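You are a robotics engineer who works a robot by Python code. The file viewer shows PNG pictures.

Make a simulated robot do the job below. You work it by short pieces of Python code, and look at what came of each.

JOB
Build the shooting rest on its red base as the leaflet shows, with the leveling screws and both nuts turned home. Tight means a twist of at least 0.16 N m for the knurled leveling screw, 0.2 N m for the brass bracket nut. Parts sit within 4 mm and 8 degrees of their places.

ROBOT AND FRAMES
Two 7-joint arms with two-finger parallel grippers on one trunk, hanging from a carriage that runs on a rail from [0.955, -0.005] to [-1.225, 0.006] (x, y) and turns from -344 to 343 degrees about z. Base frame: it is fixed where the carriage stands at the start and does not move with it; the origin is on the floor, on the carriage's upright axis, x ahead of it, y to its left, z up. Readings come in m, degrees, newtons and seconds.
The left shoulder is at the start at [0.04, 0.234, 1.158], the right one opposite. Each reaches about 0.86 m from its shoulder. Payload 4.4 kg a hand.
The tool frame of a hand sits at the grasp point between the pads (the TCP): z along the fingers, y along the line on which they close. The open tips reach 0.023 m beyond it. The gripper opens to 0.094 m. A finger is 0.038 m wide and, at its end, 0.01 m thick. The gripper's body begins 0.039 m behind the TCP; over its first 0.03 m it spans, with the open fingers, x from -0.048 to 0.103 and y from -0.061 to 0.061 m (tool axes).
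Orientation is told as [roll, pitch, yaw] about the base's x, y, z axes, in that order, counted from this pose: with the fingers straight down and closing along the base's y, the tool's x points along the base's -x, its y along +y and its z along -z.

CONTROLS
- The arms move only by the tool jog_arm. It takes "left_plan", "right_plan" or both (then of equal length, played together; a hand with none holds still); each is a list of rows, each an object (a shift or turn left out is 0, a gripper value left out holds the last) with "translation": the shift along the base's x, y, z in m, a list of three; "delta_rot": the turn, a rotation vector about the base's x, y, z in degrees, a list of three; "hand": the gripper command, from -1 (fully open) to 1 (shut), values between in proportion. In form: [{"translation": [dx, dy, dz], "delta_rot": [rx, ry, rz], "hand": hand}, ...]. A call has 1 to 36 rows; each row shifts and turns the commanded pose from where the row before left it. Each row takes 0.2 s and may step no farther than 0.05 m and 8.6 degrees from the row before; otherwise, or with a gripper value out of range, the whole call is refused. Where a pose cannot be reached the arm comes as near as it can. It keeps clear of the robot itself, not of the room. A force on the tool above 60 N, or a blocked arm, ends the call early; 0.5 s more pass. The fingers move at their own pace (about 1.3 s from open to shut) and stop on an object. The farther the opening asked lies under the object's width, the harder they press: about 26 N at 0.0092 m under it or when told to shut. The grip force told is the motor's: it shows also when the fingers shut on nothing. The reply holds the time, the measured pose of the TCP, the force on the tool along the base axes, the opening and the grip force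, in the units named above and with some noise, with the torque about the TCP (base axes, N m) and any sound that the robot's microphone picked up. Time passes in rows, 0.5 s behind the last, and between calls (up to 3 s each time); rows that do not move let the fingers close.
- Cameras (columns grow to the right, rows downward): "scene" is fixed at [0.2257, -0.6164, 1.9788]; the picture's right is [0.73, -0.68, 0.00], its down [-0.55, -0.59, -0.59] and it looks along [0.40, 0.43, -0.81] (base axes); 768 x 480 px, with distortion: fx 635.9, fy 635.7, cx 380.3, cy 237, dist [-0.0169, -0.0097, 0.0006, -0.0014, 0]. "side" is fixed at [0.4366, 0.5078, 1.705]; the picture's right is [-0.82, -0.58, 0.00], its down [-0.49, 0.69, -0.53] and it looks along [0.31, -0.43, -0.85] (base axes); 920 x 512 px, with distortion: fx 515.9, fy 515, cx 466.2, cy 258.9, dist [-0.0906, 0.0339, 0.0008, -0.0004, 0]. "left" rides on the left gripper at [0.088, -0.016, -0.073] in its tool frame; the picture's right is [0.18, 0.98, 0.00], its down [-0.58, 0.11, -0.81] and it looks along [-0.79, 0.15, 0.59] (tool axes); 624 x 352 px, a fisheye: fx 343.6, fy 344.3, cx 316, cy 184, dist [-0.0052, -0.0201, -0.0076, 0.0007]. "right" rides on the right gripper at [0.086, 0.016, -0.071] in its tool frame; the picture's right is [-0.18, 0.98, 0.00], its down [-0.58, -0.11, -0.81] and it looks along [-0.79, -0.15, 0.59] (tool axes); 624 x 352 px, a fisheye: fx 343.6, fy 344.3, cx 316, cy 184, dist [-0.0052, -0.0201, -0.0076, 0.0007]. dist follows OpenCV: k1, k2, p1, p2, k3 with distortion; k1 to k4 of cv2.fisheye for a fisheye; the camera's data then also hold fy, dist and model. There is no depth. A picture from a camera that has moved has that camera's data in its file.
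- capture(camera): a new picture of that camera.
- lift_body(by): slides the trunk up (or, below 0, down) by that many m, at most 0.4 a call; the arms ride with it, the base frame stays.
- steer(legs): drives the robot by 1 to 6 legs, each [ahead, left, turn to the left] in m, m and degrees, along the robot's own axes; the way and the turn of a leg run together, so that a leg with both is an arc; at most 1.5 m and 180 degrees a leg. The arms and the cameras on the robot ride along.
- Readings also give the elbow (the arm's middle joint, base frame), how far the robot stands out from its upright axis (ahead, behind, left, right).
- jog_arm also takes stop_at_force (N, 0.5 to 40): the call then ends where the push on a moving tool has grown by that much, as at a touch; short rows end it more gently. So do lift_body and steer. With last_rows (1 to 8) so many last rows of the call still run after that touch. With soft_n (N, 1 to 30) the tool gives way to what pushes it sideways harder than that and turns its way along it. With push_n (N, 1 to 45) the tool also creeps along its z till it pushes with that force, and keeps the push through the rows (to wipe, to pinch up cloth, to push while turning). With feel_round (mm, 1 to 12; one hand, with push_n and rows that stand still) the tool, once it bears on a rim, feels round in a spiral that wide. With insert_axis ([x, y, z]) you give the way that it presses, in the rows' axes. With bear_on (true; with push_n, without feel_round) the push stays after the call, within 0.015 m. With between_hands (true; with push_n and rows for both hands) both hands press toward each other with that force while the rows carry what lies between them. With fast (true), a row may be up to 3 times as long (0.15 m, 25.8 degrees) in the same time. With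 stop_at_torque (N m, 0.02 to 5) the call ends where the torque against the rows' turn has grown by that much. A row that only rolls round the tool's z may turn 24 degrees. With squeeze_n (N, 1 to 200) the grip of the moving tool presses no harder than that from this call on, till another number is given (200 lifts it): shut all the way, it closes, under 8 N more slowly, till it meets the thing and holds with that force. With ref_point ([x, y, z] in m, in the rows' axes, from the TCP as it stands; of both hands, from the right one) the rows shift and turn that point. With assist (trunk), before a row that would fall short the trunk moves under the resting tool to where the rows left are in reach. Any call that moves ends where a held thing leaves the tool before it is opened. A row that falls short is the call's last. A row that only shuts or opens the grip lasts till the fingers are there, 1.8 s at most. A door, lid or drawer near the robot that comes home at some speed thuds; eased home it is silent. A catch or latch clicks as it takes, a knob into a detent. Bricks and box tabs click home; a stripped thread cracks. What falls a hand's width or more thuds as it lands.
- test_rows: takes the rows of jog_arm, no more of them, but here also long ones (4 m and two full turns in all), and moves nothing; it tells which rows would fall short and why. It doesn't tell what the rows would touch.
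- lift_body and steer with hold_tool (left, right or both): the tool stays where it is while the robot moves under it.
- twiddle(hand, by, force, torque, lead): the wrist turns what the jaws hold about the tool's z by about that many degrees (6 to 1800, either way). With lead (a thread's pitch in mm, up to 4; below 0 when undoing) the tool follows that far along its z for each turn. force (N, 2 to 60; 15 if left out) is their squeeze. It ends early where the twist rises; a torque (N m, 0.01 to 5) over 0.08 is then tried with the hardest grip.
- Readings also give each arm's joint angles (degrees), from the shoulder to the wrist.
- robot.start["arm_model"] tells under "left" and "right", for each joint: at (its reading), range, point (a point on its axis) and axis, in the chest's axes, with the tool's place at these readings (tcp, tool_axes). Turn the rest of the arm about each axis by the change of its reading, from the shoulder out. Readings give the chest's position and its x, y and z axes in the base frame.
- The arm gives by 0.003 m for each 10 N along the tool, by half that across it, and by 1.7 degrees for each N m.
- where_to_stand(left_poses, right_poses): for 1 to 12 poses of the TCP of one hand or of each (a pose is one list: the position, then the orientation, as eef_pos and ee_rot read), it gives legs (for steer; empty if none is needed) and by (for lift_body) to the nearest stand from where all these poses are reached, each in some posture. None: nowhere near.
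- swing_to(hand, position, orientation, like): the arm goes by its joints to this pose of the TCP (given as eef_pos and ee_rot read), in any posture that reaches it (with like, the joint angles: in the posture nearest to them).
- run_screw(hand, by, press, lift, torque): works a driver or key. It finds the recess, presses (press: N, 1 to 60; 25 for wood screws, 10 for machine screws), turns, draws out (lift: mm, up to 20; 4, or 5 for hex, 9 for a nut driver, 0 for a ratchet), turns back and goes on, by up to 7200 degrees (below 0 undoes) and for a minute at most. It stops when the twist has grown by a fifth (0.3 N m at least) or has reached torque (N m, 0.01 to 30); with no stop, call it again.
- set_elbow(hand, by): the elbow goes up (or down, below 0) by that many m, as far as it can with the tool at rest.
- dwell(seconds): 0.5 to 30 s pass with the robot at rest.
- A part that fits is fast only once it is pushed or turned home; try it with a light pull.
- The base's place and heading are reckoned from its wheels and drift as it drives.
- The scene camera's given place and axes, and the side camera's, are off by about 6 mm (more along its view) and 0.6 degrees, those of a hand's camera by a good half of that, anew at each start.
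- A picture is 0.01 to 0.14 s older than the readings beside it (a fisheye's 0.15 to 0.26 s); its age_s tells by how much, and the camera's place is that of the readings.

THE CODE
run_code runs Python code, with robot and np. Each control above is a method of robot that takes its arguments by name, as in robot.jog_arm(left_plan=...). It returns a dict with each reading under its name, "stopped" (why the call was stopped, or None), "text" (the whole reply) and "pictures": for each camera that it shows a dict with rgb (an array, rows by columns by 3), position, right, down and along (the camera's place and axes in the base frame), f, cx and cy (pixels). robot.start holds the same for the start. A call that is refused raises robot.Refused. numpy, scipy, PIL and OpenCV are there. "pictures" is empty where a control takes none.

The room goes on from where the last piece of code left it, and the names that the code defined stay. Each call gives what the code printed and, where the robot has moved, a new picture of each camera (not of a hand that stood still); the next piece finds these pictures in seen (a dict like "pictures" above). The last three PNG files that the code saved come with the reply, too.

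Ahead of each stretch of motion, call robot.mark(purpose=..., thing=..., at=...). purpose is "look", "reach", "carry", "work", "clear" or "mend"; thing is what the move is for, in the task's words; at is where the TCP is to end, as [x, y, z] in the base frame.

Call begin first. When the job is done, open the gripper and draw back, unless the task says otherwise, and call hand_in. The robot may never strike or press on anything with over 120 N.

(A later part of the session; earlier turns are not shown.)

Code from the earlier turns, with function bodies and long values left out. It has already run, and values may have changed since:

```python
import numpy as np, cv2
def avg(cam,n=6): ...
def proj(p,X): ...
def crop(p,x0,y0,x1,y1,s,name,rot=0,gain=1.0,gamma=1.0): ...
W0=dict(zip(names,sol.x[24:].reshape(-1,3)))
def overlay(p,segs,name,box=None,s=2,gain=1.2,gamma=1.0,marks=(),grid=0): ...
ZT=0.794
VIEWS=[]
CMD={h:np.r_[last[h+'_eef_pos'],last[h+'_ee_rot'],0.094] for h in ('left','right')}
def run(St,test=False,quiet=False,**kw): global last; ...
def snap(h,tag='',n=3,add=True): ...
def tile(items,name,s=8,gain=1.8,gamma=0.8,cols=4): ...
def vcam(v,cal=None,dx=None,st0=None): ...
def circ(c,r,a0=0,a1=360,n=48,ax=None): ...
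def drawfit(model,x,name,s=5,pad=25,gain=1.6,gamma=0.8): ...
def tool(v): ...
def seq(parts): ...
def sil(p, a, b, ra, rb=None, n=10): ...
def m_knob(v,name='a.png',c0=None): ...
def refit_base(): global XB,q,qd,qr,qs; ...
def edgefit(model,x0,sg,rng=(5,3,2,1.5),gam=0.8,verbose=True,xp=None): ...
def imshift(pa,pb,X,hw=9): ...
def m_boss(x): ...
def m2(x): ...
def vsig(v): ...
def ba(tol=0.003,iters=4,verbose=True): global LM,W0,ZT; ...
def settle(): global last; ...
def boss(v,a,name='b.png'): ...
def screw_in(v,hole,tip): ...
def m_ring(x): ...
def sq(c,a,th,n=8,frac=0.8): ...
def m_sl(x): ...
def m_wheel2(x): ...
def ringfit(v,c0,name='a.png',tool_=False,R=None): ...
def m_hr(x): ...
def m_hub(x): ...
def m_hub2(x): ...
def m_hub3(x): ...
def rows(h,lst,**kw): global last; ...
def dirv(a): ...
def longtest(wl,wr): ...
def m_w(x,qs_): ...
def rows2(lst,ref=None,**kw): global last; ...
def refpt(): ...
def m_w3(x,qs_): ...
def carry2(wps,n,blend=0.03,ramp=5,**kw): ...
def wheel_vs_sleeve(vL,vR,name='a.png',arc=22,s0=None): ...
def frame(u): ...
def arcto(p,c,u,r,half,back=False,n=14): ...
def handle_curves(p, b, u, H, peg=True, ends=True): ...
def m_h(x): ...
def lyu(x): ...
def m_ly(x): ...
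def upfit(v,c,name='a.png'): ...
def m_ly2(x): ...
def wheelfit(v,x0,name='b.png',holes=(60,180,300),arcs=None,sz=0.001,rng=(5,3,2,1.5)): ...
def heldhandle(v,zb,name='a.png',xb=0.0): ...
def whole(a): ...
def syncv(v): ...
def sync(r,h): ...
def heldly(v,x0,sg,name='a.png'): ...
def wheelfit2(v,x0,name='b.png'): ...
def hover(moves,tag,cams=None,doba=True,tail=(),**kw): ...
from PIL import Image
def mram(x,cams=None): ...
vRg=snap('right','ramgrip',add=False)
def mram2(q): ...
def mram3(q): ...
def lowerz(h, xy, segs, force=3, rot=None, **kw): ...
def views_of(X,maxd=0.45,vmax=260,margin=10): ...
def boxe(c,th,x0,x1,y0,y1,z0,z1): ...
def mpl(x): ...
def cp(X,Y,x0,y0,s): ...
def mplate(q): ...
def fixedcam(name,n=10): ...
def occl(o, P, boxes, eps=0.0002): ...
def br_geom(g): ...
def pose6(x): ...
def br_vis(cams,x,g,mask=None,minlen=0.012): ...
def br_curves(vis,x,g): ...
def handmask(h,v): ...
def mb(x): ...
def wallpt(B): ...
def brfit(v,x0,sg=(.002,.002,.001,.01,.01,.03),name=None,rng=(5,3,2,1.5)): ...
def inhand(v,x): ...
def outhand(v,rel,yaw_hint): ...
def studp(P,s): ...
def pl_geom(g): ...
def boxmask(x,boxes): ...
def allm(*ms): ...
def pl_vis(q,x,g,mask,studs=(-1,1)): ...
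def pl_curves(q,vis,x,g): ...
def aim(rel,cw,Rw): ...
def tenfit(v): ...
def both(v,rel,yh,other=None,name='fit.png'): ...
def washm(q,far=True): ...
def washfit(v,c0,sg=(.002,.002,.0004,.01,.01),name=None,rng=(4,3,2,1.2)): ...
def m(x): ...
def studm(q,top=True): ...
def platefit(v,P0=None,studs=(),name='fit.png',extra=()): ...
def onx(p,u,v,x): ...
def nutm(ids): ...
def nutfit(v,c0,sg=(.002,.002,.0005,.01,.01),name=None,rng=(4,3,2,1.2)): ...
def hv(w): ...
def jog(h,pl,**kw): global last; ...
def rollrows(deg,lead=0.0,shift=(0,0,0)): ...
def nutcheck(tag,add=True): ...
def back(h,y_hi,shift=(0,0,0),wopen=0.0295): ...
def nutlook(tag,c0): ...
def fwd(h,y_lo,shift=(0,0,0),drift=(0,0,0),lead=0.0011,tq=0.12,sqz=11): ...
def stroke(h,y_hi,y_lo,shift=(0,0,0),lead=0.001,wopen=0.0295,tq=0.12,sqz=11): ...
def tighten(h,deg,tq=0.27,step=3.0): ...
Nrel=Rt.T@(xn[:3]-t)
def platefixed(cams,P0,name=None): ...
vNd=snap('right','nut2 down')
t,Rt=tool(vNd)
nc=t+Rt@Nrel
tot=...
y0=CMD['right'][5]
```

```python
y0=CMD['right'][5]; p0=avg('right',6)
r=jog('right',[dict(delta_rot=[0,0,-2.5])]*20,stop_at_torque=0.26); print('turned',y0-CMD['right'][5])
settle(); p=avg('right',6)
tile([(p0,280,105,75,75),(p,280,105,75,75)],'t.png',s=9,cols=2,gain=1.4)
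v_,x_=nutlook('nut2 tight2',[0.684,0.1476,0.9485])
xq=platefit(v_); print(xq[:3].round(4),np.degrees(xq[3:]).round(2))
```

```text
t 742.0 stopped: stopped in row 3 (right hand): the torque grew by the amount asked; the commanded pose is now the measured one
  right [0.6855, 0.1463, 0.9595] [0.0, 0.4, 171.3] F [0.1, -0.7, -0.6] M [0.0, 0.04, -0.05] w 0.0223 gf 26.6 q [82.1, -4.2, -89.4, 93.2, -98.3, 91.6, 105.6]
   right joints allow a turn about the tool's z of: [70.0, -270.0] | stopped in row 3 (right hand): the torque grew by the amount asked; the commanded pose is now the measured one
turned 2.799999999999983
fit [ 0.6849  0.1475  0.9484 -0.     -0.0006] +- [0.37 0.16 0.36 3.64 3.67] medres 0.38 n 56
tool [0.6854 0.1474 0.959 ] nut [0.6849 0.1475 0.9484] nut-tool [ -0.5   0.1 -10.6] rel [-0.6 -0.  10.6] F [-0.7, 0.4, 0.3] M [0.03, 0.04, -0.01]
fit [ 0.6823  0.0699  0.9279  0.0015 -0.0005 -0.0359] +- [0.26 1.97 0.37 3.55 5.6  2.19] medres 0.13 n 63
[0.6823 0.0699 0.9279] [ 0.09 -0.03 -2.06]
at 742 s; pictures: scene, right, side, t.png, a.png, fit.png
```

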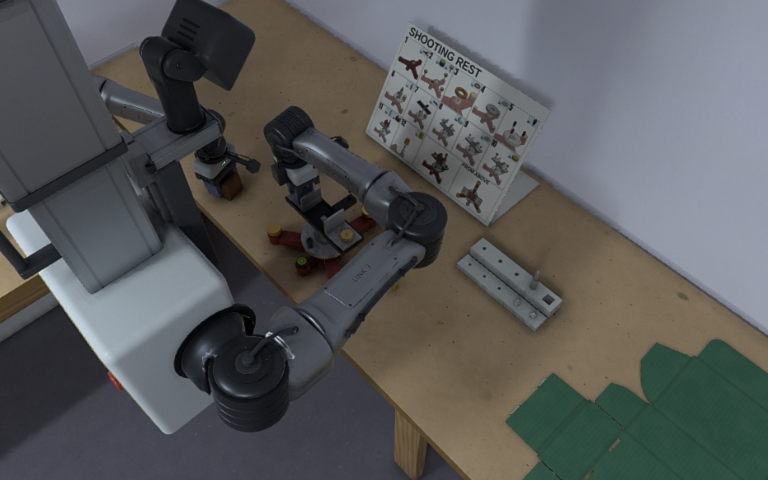

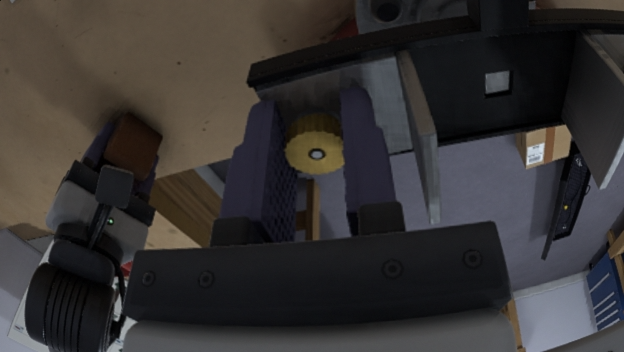

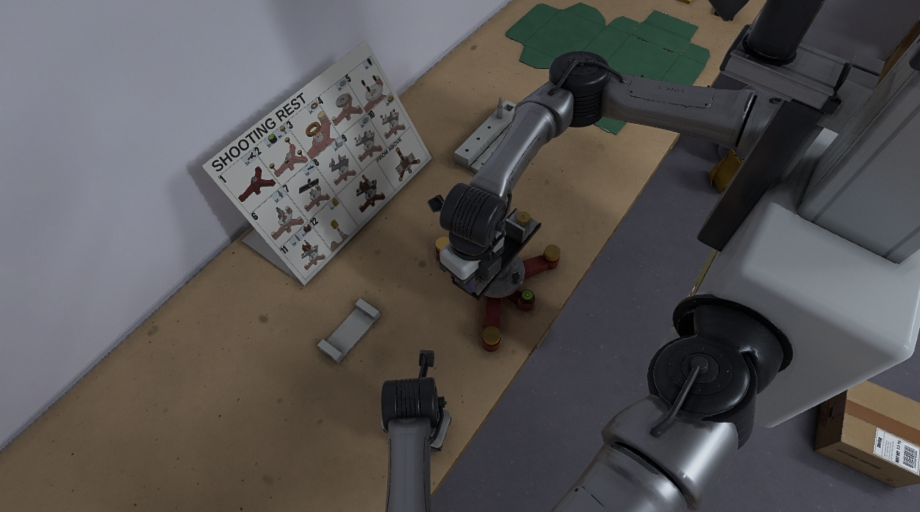

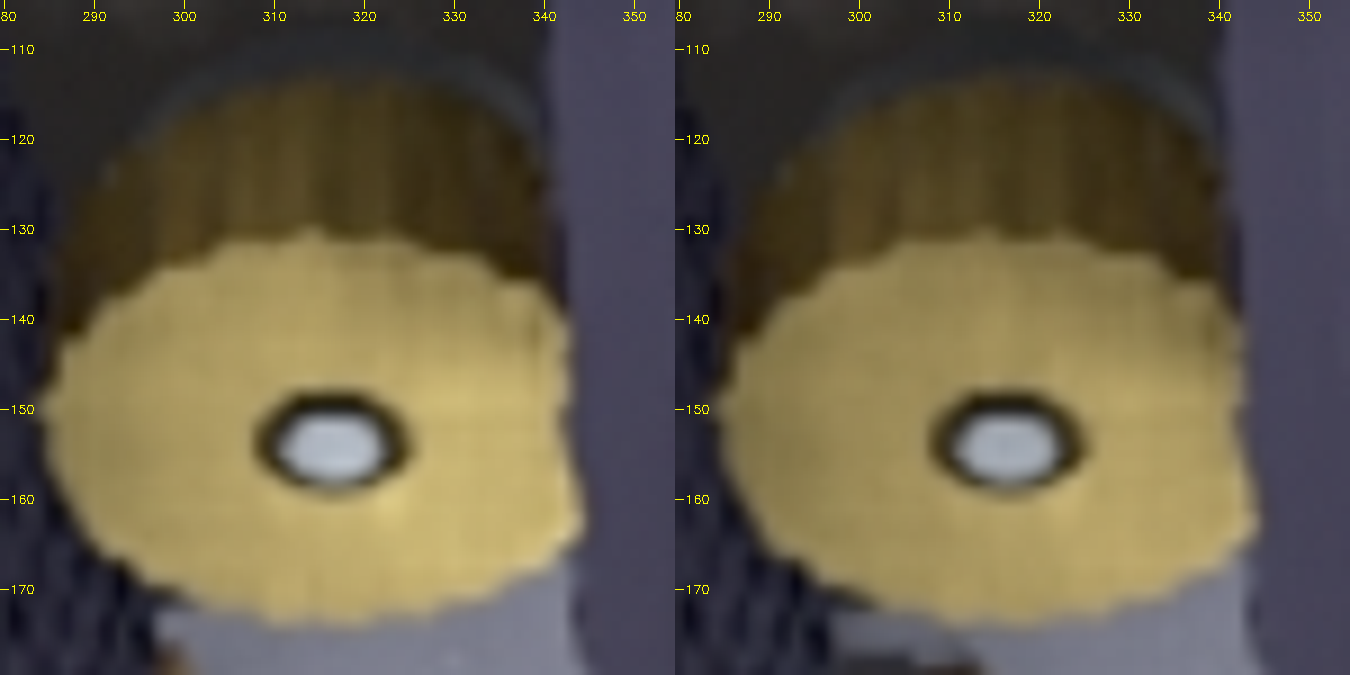

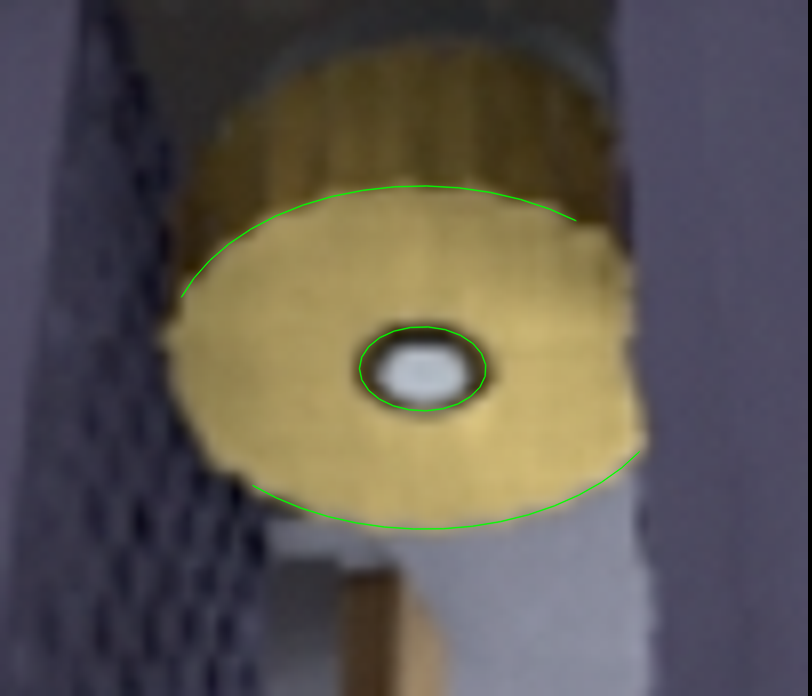

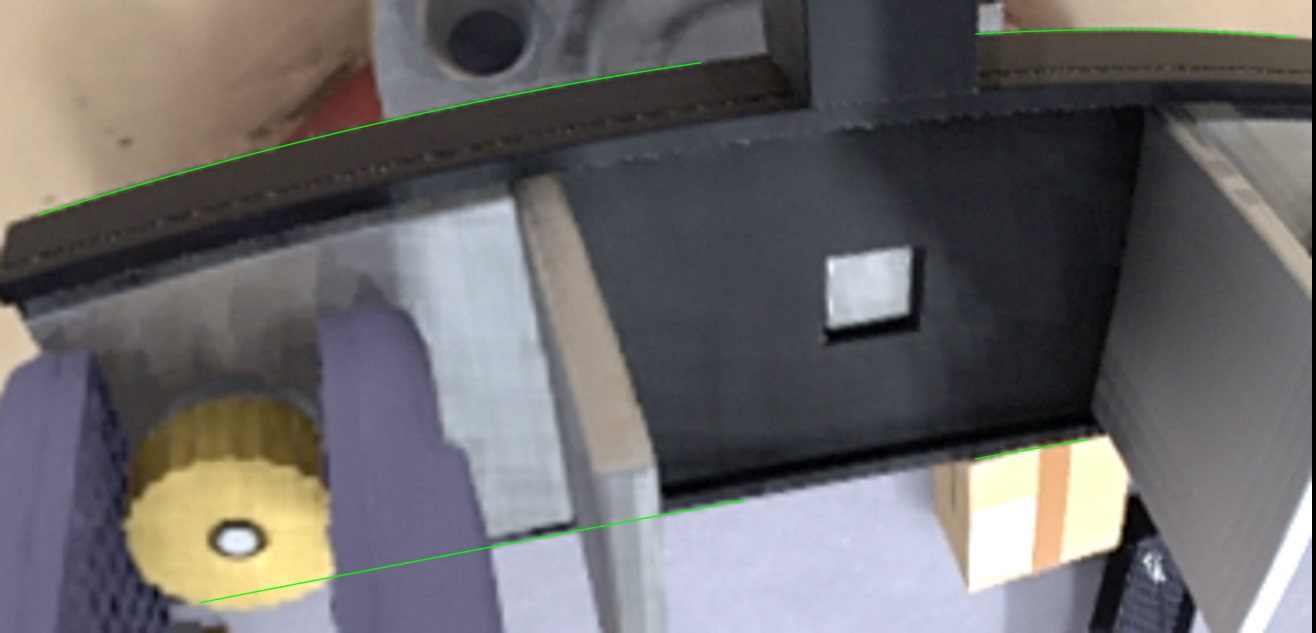

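```python
PLT=xq.copy(); PLT[1]=0.0697; sr=studp(PLT,-1); print(sr)
robot.mark(purpose='reach',thing='brass nut',at=[float(sr[0]),float(sr[1]),0.9605])
St=seq([('grip','right',0.032),({'right':[dict(z=1.014),dict(p=[sr[0],sr[1],1.014],yaw=-175,roll=0,pitch=0),dict(z=0.985)]},dict(blend=0.018,v=0.038)),({'right':[dict(z=0.9605)]},dict(v=0.009))])
r=run(St); settle()
v_,x_=nutlook('nut1 again',[sr[0],sr[1],0.9485])
```

```text
[ 0.67951591 -0.00824966  0.92774353]
t 746.1 stopped: None
  right [0.6808, -0.0079, 0.9614] [-0.2, -0.1, -174.9] F [0.4, 0.2, 0.8] M [-0.02, -0.01, 0.01] w 0.0325 gf 0.0 q [81.0, 19.6, -88.1, 116.3, -98.1, 92.7, 90.9]
   right joints allow a turn about the tool's z of: [80.0, -260.0]
   err right [1.3 0.3 0.9]
fit [ 0.6796 -0.009   0.9488  0.0008  0.0006] +- [0.5  0.13 0.44 3.87 3.74] medres 0.58 n 50
tool [ 0.6798 -0.0074  0.9606] nut [ 0.6796 -0.009   0.9488] nut-tool [ -0.2  -1.6 -11.8] rel [-0.3  1.6 11.8] F [0.4, 0.4, 0.0] M [0.02, 0.01, -0.01]
at 747 s; pictures: scene, right, side, a.png
```

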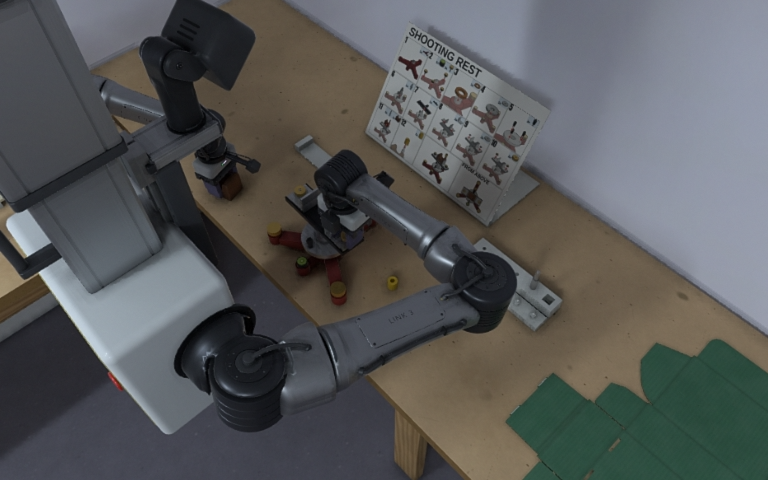

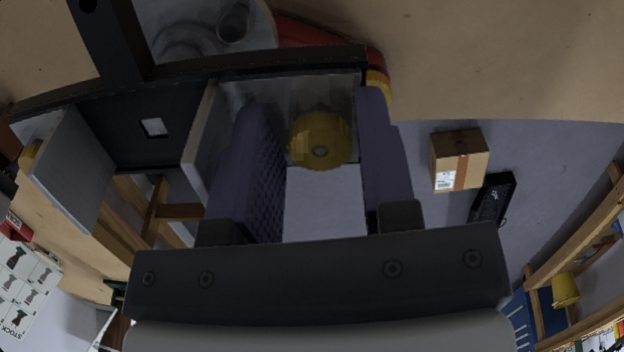

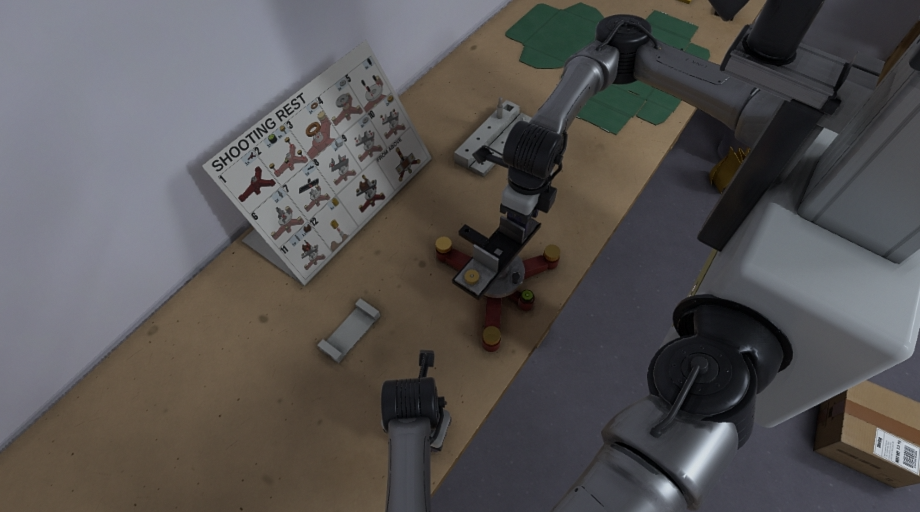

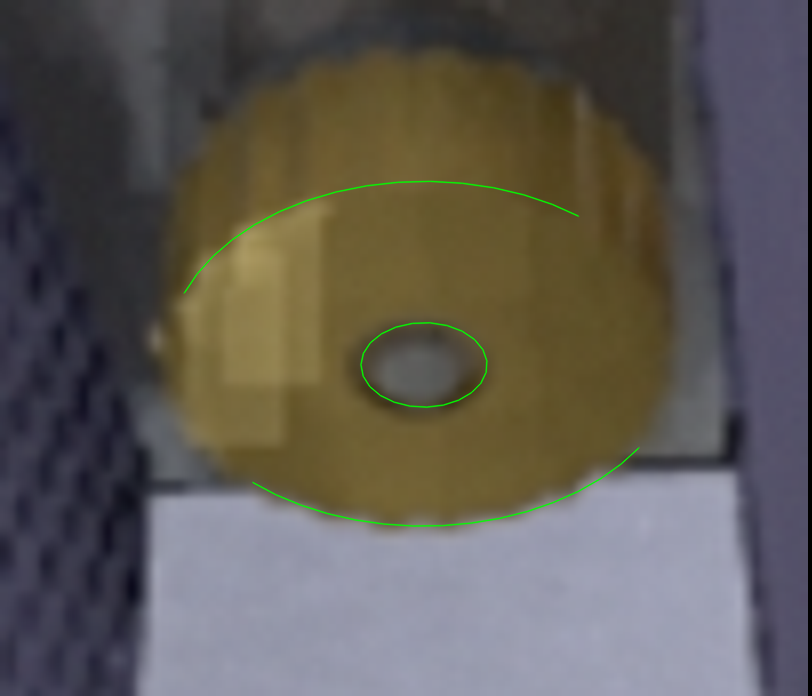

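```python
robot.mark(purpose='work',thing='brass nut',at=[0.6796,-0.0087,0.96])
y0=CMD['right'][5]
r=jog('right',[dict(translation=[0,-0.0012,-0.001]),dict(hand=1.0)]+[dict(delta_rot=[0,0,-2.5]) for _ in range(24)],stop_at_torque=0.27,squeeze_n=200); print('turned',y0-CMD['right'][5])
y1=CMD['right'][5]
if r['stopped'] and y0-y1>6:
    settle()
    r=jog('right',[dict(delta_rot=[0,0,-2.5])]*int(min(16,(y1+248)/2.5)),stop_at_torque=0.26); print('turned',y1-CMD['right'][5])
settle()
v_,x_=nutlook('nut1 again2',[0.6796,-0.0085,0.9485])
xq=platefit(v_); print(xq[:3].round(4),np.degrees(xq[3:]).round(2))
```

```text
t 748.4 stopped: stopped in row 5 (right hand): the torque grew by the amount asked; the commanded pose is now the measured one
  right [0.6793, -0.0091, 0.9607] [-0.2, -0.3, -177.4] F [-0.1, -0.1, 0.3] M [0.02, 0.03, 0.03] w 0.0227 gf 26.1 q [80.6, 19.9, -87.9, 116.5, -98.2, 92.7, 93.3]
   right joints allow a turn about the tool's z of: [80.0, -260.0] | stopped in row 5 (right hand): the torque grew by the amount asked; the commanded pose is now the measured one
turned 2.4000000000000057
fit [ 0.6787 -0.0087  0.9488 -0.      0.0006] +- [0.49 0.13 0.42 3.78 3.75] medres 0.32 n 50
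tool [ 0.6788 -0.0085  0.9594] nut [ 0.6787 -0.0087  0.9488] nut-tool [ -0.1  -0.2 -10.6] rel [-0.   0.3 10.6] F [-0.2, 0.4, 0.8] M [-0.04, 0.01, 0.06]
fit [ 0.6827  0.0705  0.9276  0.0026  0.0001 -0.0594] +- [0.21 0.51 0.33 4.52 4.27 2.81] medres 0.12 n 86
[0.6827 0.0705 0.9276] [ 0.15  0.01 -3.4 ]
at 749 s; pictures: scene, right, side, a.png, fit.png
```

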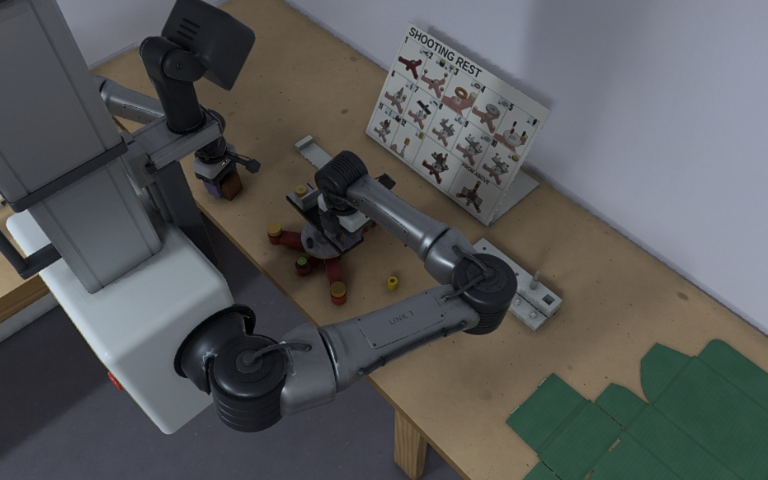

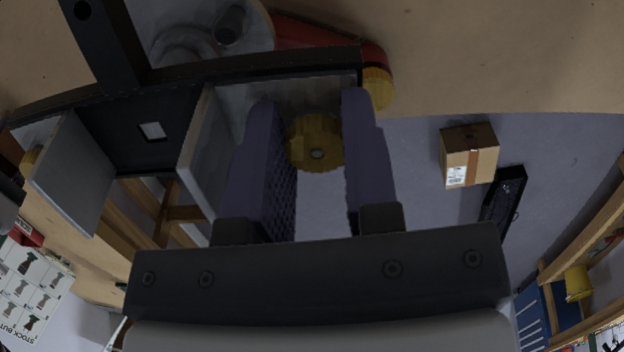

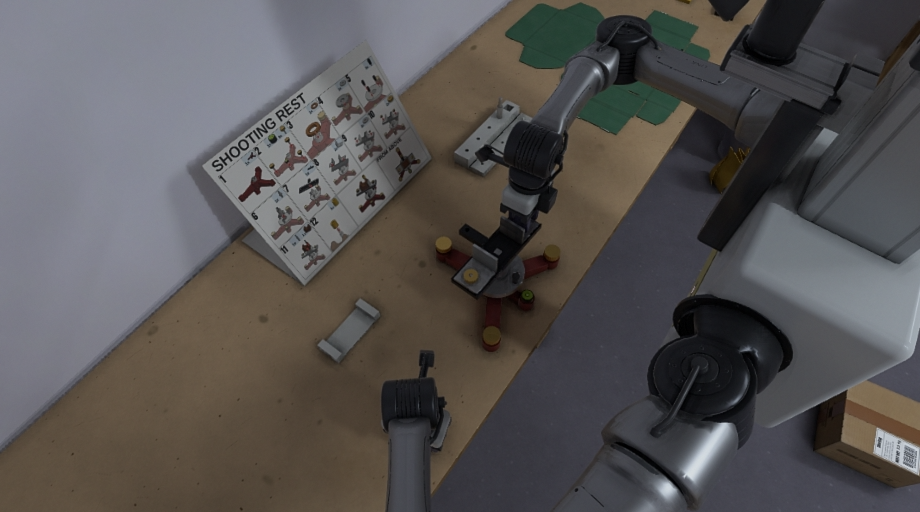

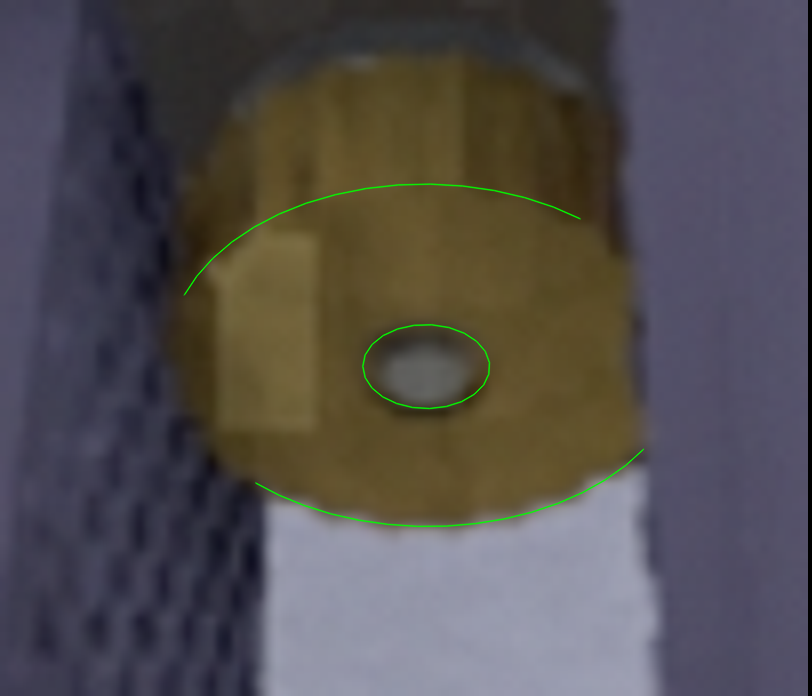

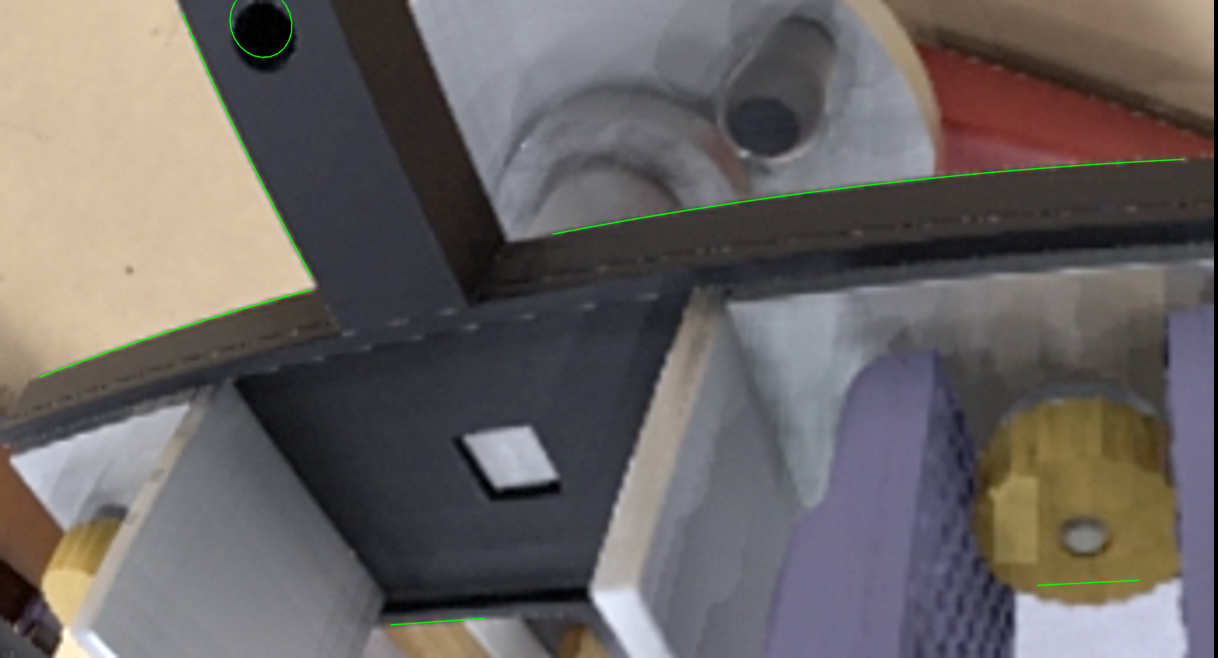

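```python
vo=views_of([0.925,-0.316,0.865],0.5,300); print(vo)
ims=[]
for o in vo:
    c=vcam(VIEWS[o[0]]); uv=proj(c,[[0.925,-0.316,0.83],[0.925,-0.316,0.895]]); cx,cy=uv.mean(0); R_=max(25,np.abs(uv[1]-uv[0]).max()/2+15)
    im=overlay(c,[],None,box=(int(cx-R_),int(cy-R_),int(cx-R_)+int(2*R_),int(cy-R_)+int(2*R_)),s=280/int(2*R_)+1e-9,gain=1.8,gamma=0.8)[:280,:280]
    im=np.ascontiguousarray(im); cv2.putText(im,str(o[0]),(5,20),0,0.6,(255,255,0),2); ims.append(im)
while len(ims)%5: ims.append(ims[0]*0)
Image.fromarray(np.vstack([np.hstack(ims[i:i+5]) for i in range(0,len(ims),5)])).save('t.png')
crop(vRg['p'],115,15,215,140,8,'c.png',gain=1.8,gamma=0.8)
```

```text
[(7, 'right', 'drive', [241.0, 95.0], 0.387), (10, 'right', 'hover screwA', [232.0, 287.0], 0.332), (14, 'right', 'hover screwB', [368.0, 278.0], 0.299), (18, 'right', 'hover screwC', [160.0, 170.0], 0.187), (35, 'right', 'handle hover', [406.0, 272.0], 0.204), (40, 'right', 'handle B hover', [75.0, 272.0], 0.357), (56, 'left', 'br1 down', [19.0, 195.0], 0.496), (57, 'left', 'br1 down2', [21.0, 195.0], 0.496), (60, 'right', 'washer1 over', [534.0, 226.0], 0.497), (61, 'right', 'washer1 down', [537.0, 241.0], 0.49), (65, 'right', 'nut1 grip', [15.0, 294.0], 0.305)]
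at 749 s; pictures: t.png, c.png
```

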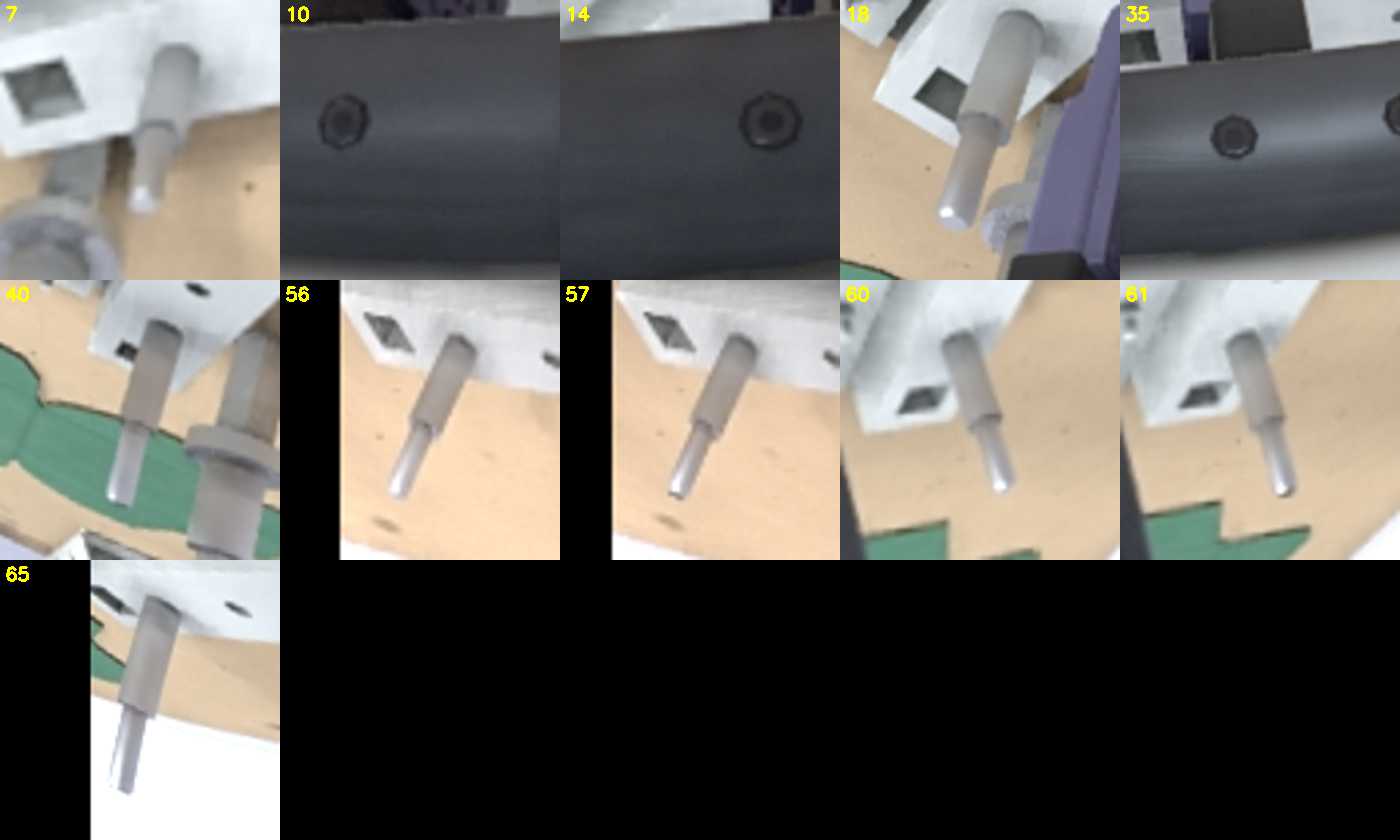

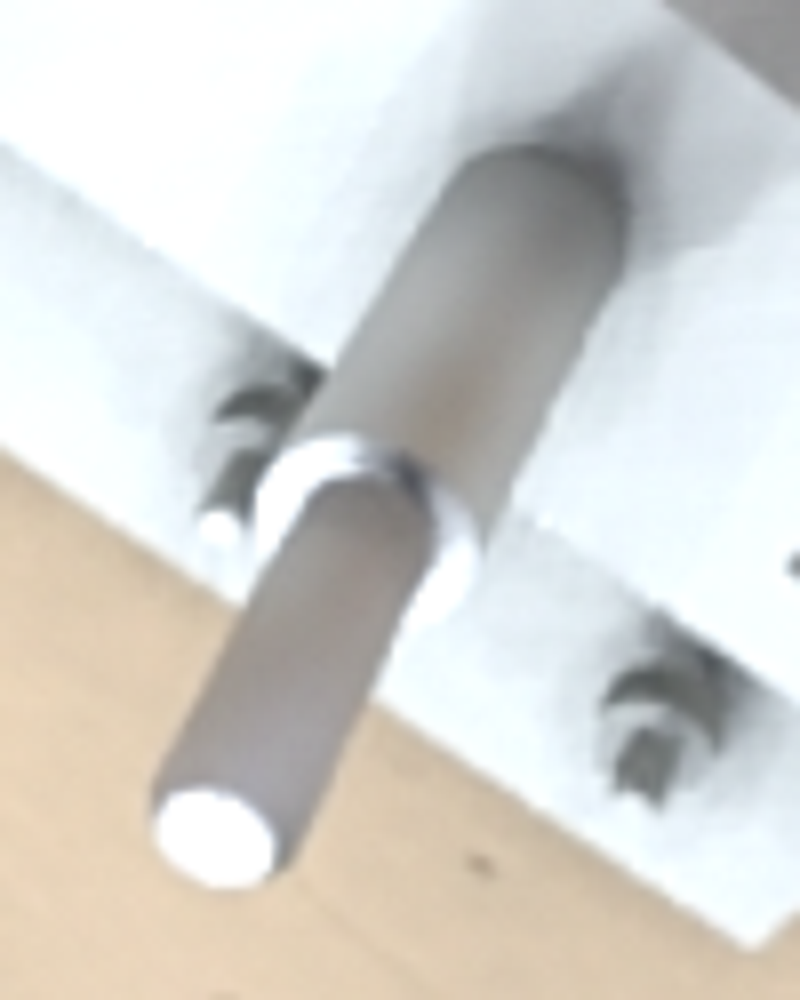

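```python
def pinm(qs):
    def m(x):
        cx,cy,zs,zt,rb,rt,z0=x; u=np.array([0,0,1.]); o=[]
        P=lambda z: np.array([cx,cy,z])
        for q in qs:
            o+=sil(q,P(z0+0.005),P(zs-0.003),rb)+sil(q,P(zs+0.008),P(zt-0.003),rt)
            o+=[arcto(q,P(zs),u,rb,80),arcto(q,P(zt),u,rt-0.0006,60,back=True,n=8),arcto(q,P(z0),u,rb,55,n=8)]
        return o
    return m
qs=[vcam(VIEWS[i]) for i in (18,40,56,60,61,65,66)]
xpin=edgefit(pinm(qs),[0.9233,-0.3145,0.867,0.892,0.006,0.0037,0.8315],[.003,.003,.004,.003,.001,.001,.001],rng=(5,3,2,1.5))
drawfit(pinm(qs),xpin,'fit.png',s=3.5,pad=8)
vo=views_of(W0['cap'],0.32,200); print(vo)
def capm(qs):
    def m(x):
        c=np.array(x[:3]); u=np.array([0,0,1.]); o=[]
        for q in qs: o+=[(q,circ(c,x[3],n=40)),(q,circ(c,x[4],n=16))]+sil(q,[c[0],c[1],ZT+0.004],[c[0],c[1],c[2]-0.003],x[3])
        return o
    return m
qs=[vcam(VIEWS[i]) for i in (44,56,57,62,66,67)]
xcap=edgefit(capm(qs),np.r_[W0['cap'],0.01,0.004],[.002,.002,.002,.002,.001],rng=(4,3,2,1.5))
drawfit(capm(qs),xcap,'b.png',s=3.5,pad=8)
```

```text
fit [ 0.9236 -0.3122  0.8653  0.8901  0.0069  0.0045  0.8315] +- [0.06 0.15 0.13 0.17 0.04 0.06 0.13] medres 0.24 n 481
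[(10, 'right', 'hover screwA', [518.0, 31.0], 0.19), (11, 'right', 'screw over legR', [270.0, 190.0], 0.261), (13, 'right', 'screw tight', [569.0, 38.0], 0.163), (19, 'right', 'screw over legF', [80.0, 126.0], 0.274), (23, 'left', 'ring over sleeve', [75.0, 81.0], 0.253), (24, 'left', 'ring on', [57.0, 98.0], 0.239), (25, 'left', 'ring on 2', [57.0, 101.0], 0.24), (28, 'left', 'wheel over', [514.0, 79.0], 0.226), (30, 'left', 'wheel over', [104.0, 182.0], 0.297), (31, 'right', 'wheel over', [578.0, 37.0], 0.22), (32, 'left', 'wheel over2', [103.0, 188.0], 0.294), (33, 'right', 'wheel over2', [583.0, 41.0], 0.215), (36, 'left', 'handle over 60', [29.0, 54.0], 0.266), (44, 'right', 'ram seated', [395.0, 180.0], 0.319), (53, 'left', 'br2 down', [70.0, 35.0], 0.313), (55, 'left', 'br1 over', [163.0, 16.0], 0.299), (56, 'left', 'br1 down', [150.0, 33.0], 0.278), (57, 'left', 'br1 down2', [151.0, 33.0], 0.276), (60, 'right', 'washer1 over', [383.0, 82.0], 0.296), (61, 'right', 'washer1 down', [388.0, 98.0], 0.277), (62, 'right', 'washer2 grip', [113.0, 22.0], 0.1), (66, 'right', 'nut1 over', [226.0, 63.0], 0.29), (67, 'right', 'nut1 down', [222.0, 75.0], 0.279)]
fit [ 0.7257 -0.0926  0.821   0.0109  0.0048] +- [0.03 0.03 0.04 0.03 0.03] medres 0.13 n 430
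at 749 s; pictures: fit.png, b.png
```

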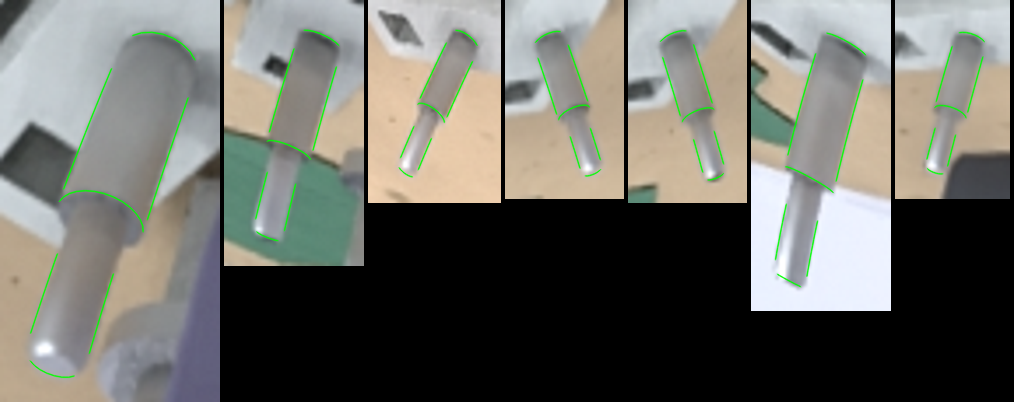

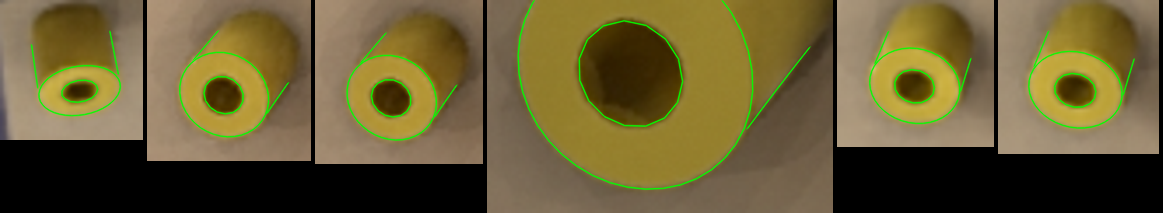

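```python
t,Rt=tool(v_)
robot.mark(purpose='work',thing='top plate',at=[0.6828,-0.0085,0.9594])
r=jog('right',[dict(delta_rot=[0,0,0.8])]*4,ref_point=[0.6826-t[0],0.0698-t[1],0],stop_at_force=6); settle()
v_,x_=nutlook('plate squared',[0.6826,-0.0085,0.9485])
P0=xq.copy(); P0[5]=0; P0[1]=0.0698
xq=platefit(v_,P0); print(xq[:3].round(4),np.degrees(xq[3:]).round(2))
```

```text
t 750.2 stopped: None
  right [0.6837, -0.0098, 0.9599] [-0.3, -0.5, -174.1] F [-0.9, 0.0, -0.3] M [-0.03, 0.02, 0.09] w 0.0227 gf 26.3 q [80.8, 19.9, -87.9, 115.6, -97.9, 92.6, 89.0]
   right joints allow a turn about the tool's z of: [80.0, -260.0]
fit [ 0.6835 -0.0097  0.9485 -0.0004  0.0006] +- [0.55 0.11 0.45 3.82 3.76] medres 0.30 n 50
tool [ 0.6839 -0.0096  0.9593] nut [ 0.6835 -0.0097  0.9485] nut-tool [ -0.4  -0.1 -10.8] rel [-0.3  0.1 10.8] F [-1.7, -0.6, 0.4] M [-0.01, -0.02, 0.08]
fit [ 0.6832  0.0693  0.9277  0.0017  0.0042 -0.0015] +- [0.24 0.5  0.34 4.33 4.14 2.67] medres 0.12 n 85
[0.6832 0.0693 0.9277] [ 0.1   0.24 -0.09]
at 751 s; pictures: scene, right, side, a.png, fit.png
```

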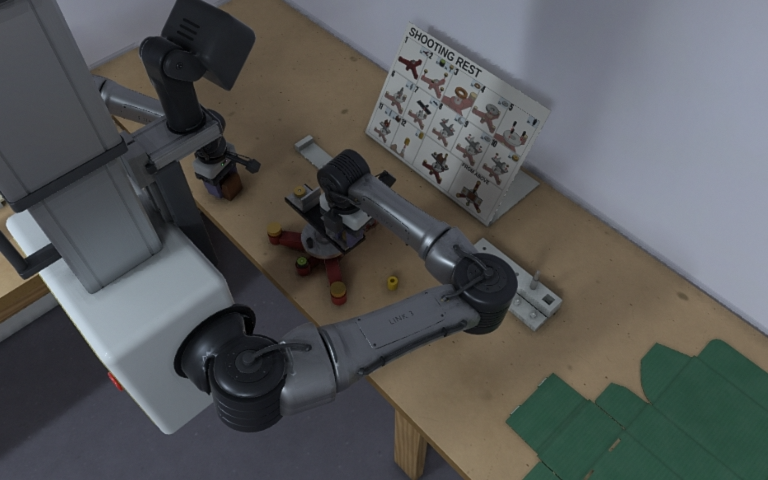

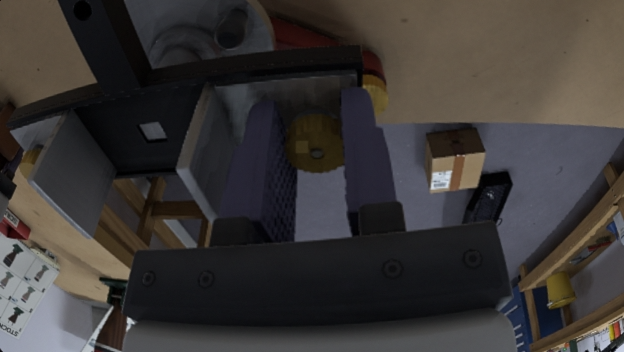

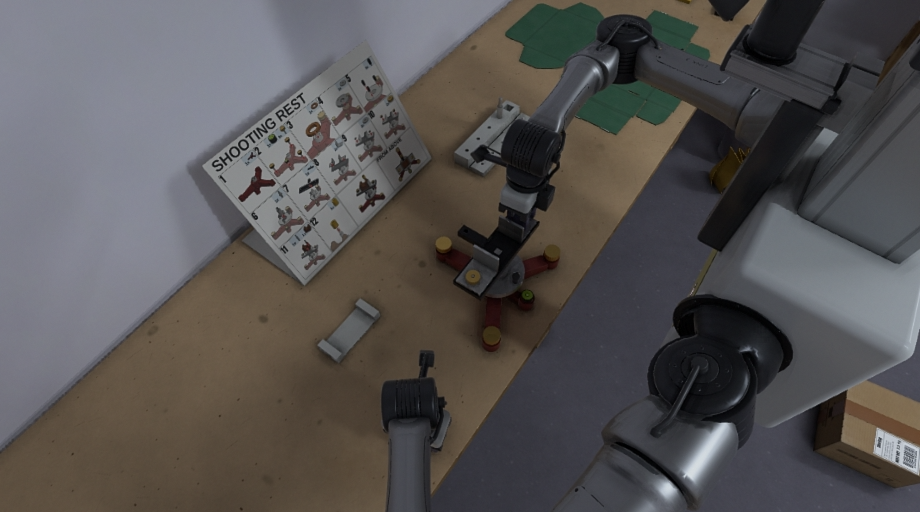

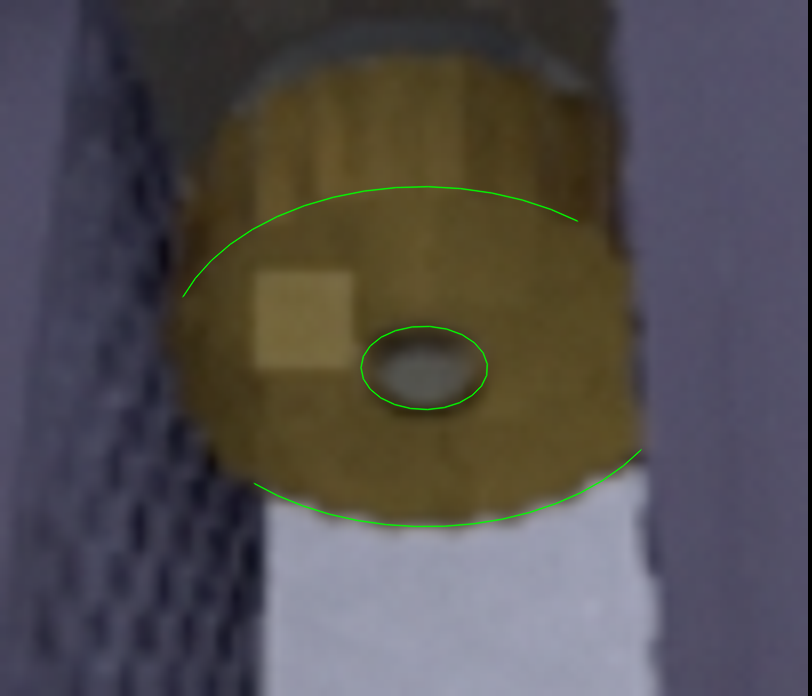

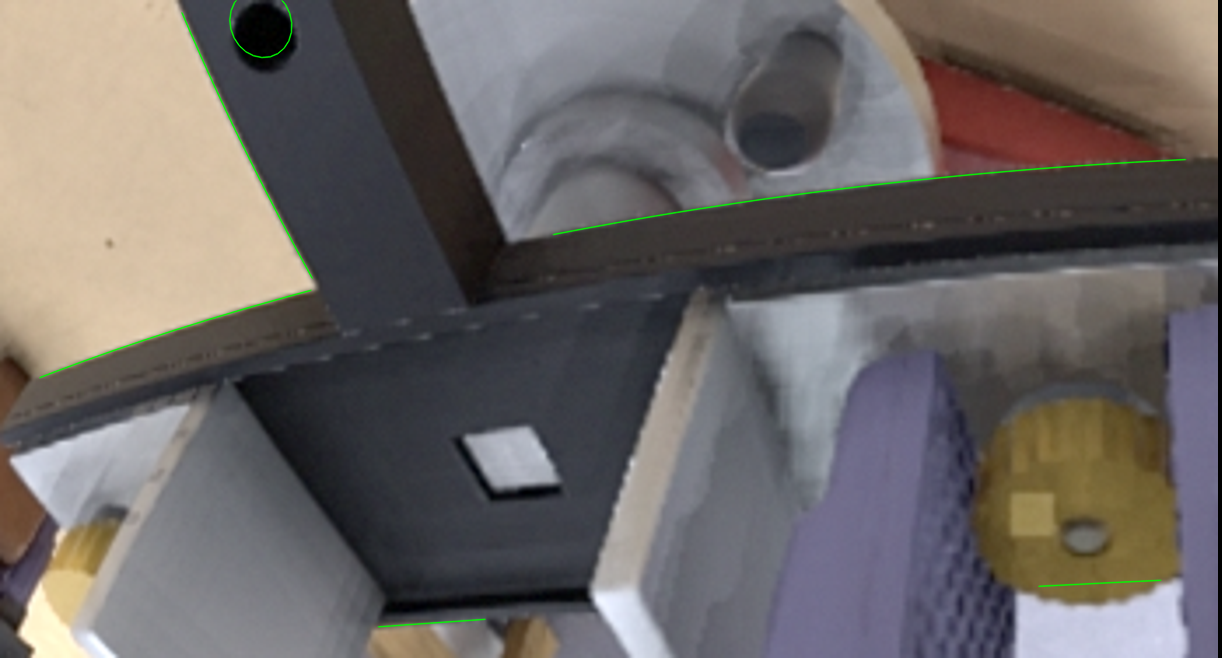

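```python
PLT=xq.copy()
robot.mark(purpose='clear',thing='brass nut',at=[0.6839,-0.0096,1.0])
St=seq([('grip','right',0.031),({'right':[dict(z=1.005),dict(p=[0.76,-0.09,1.0]),dict(p=[xpin[0],xpin[1],0.94],yaw=-180,roll=0,pitch=0),dict(z=0.905)]},dict(blend=0.02)),({'right':[dict(z=0.863)]},dict(v=0.014)),('grip','right',0.0)])
run(St,test=True)
robot.mark(purpose='reach',thing='stop pin',at=[float(xpin[0]),float(xpin[1]),0.863])
r=run(St,squeeze_n=200); settle()
vPg2=snap('right','pin grip'); ba(0.003,iters=2,verbose=False); ba(0.002,iters=3,verbose=False); syncv(vPg2)
crop(vPg2['p'],240,60,400,250,5,'c.png',gain=1.8,gamma=0.8)
```

```text
20 rows every row is in reach
t 756.2 stopped: None
  right [0.9229, -0.3123, 0.8629] [0.3, 0.5, 179.6] F [0.0, -1.3, -0.6] M [-0.05, 0.01, 0.01] w 0.0128 gf 26.1 q [74.7, 37.4, -86.5, 66.7, -99.4, 79.6, 29.9]
   right joints allow a turn about the tool's z of: [140.0, -200.0]
   err right [-0.7 -0.1 -0.1]
tool right [ 0.9234 -0.3115  0.8631] [   0.36    0.37 -180.36] vs cmd [-0.2  0.7  0.1] vs read [0.5 0.8 0.2]
at 757 s; pictures: scene, right, side, c.png
```

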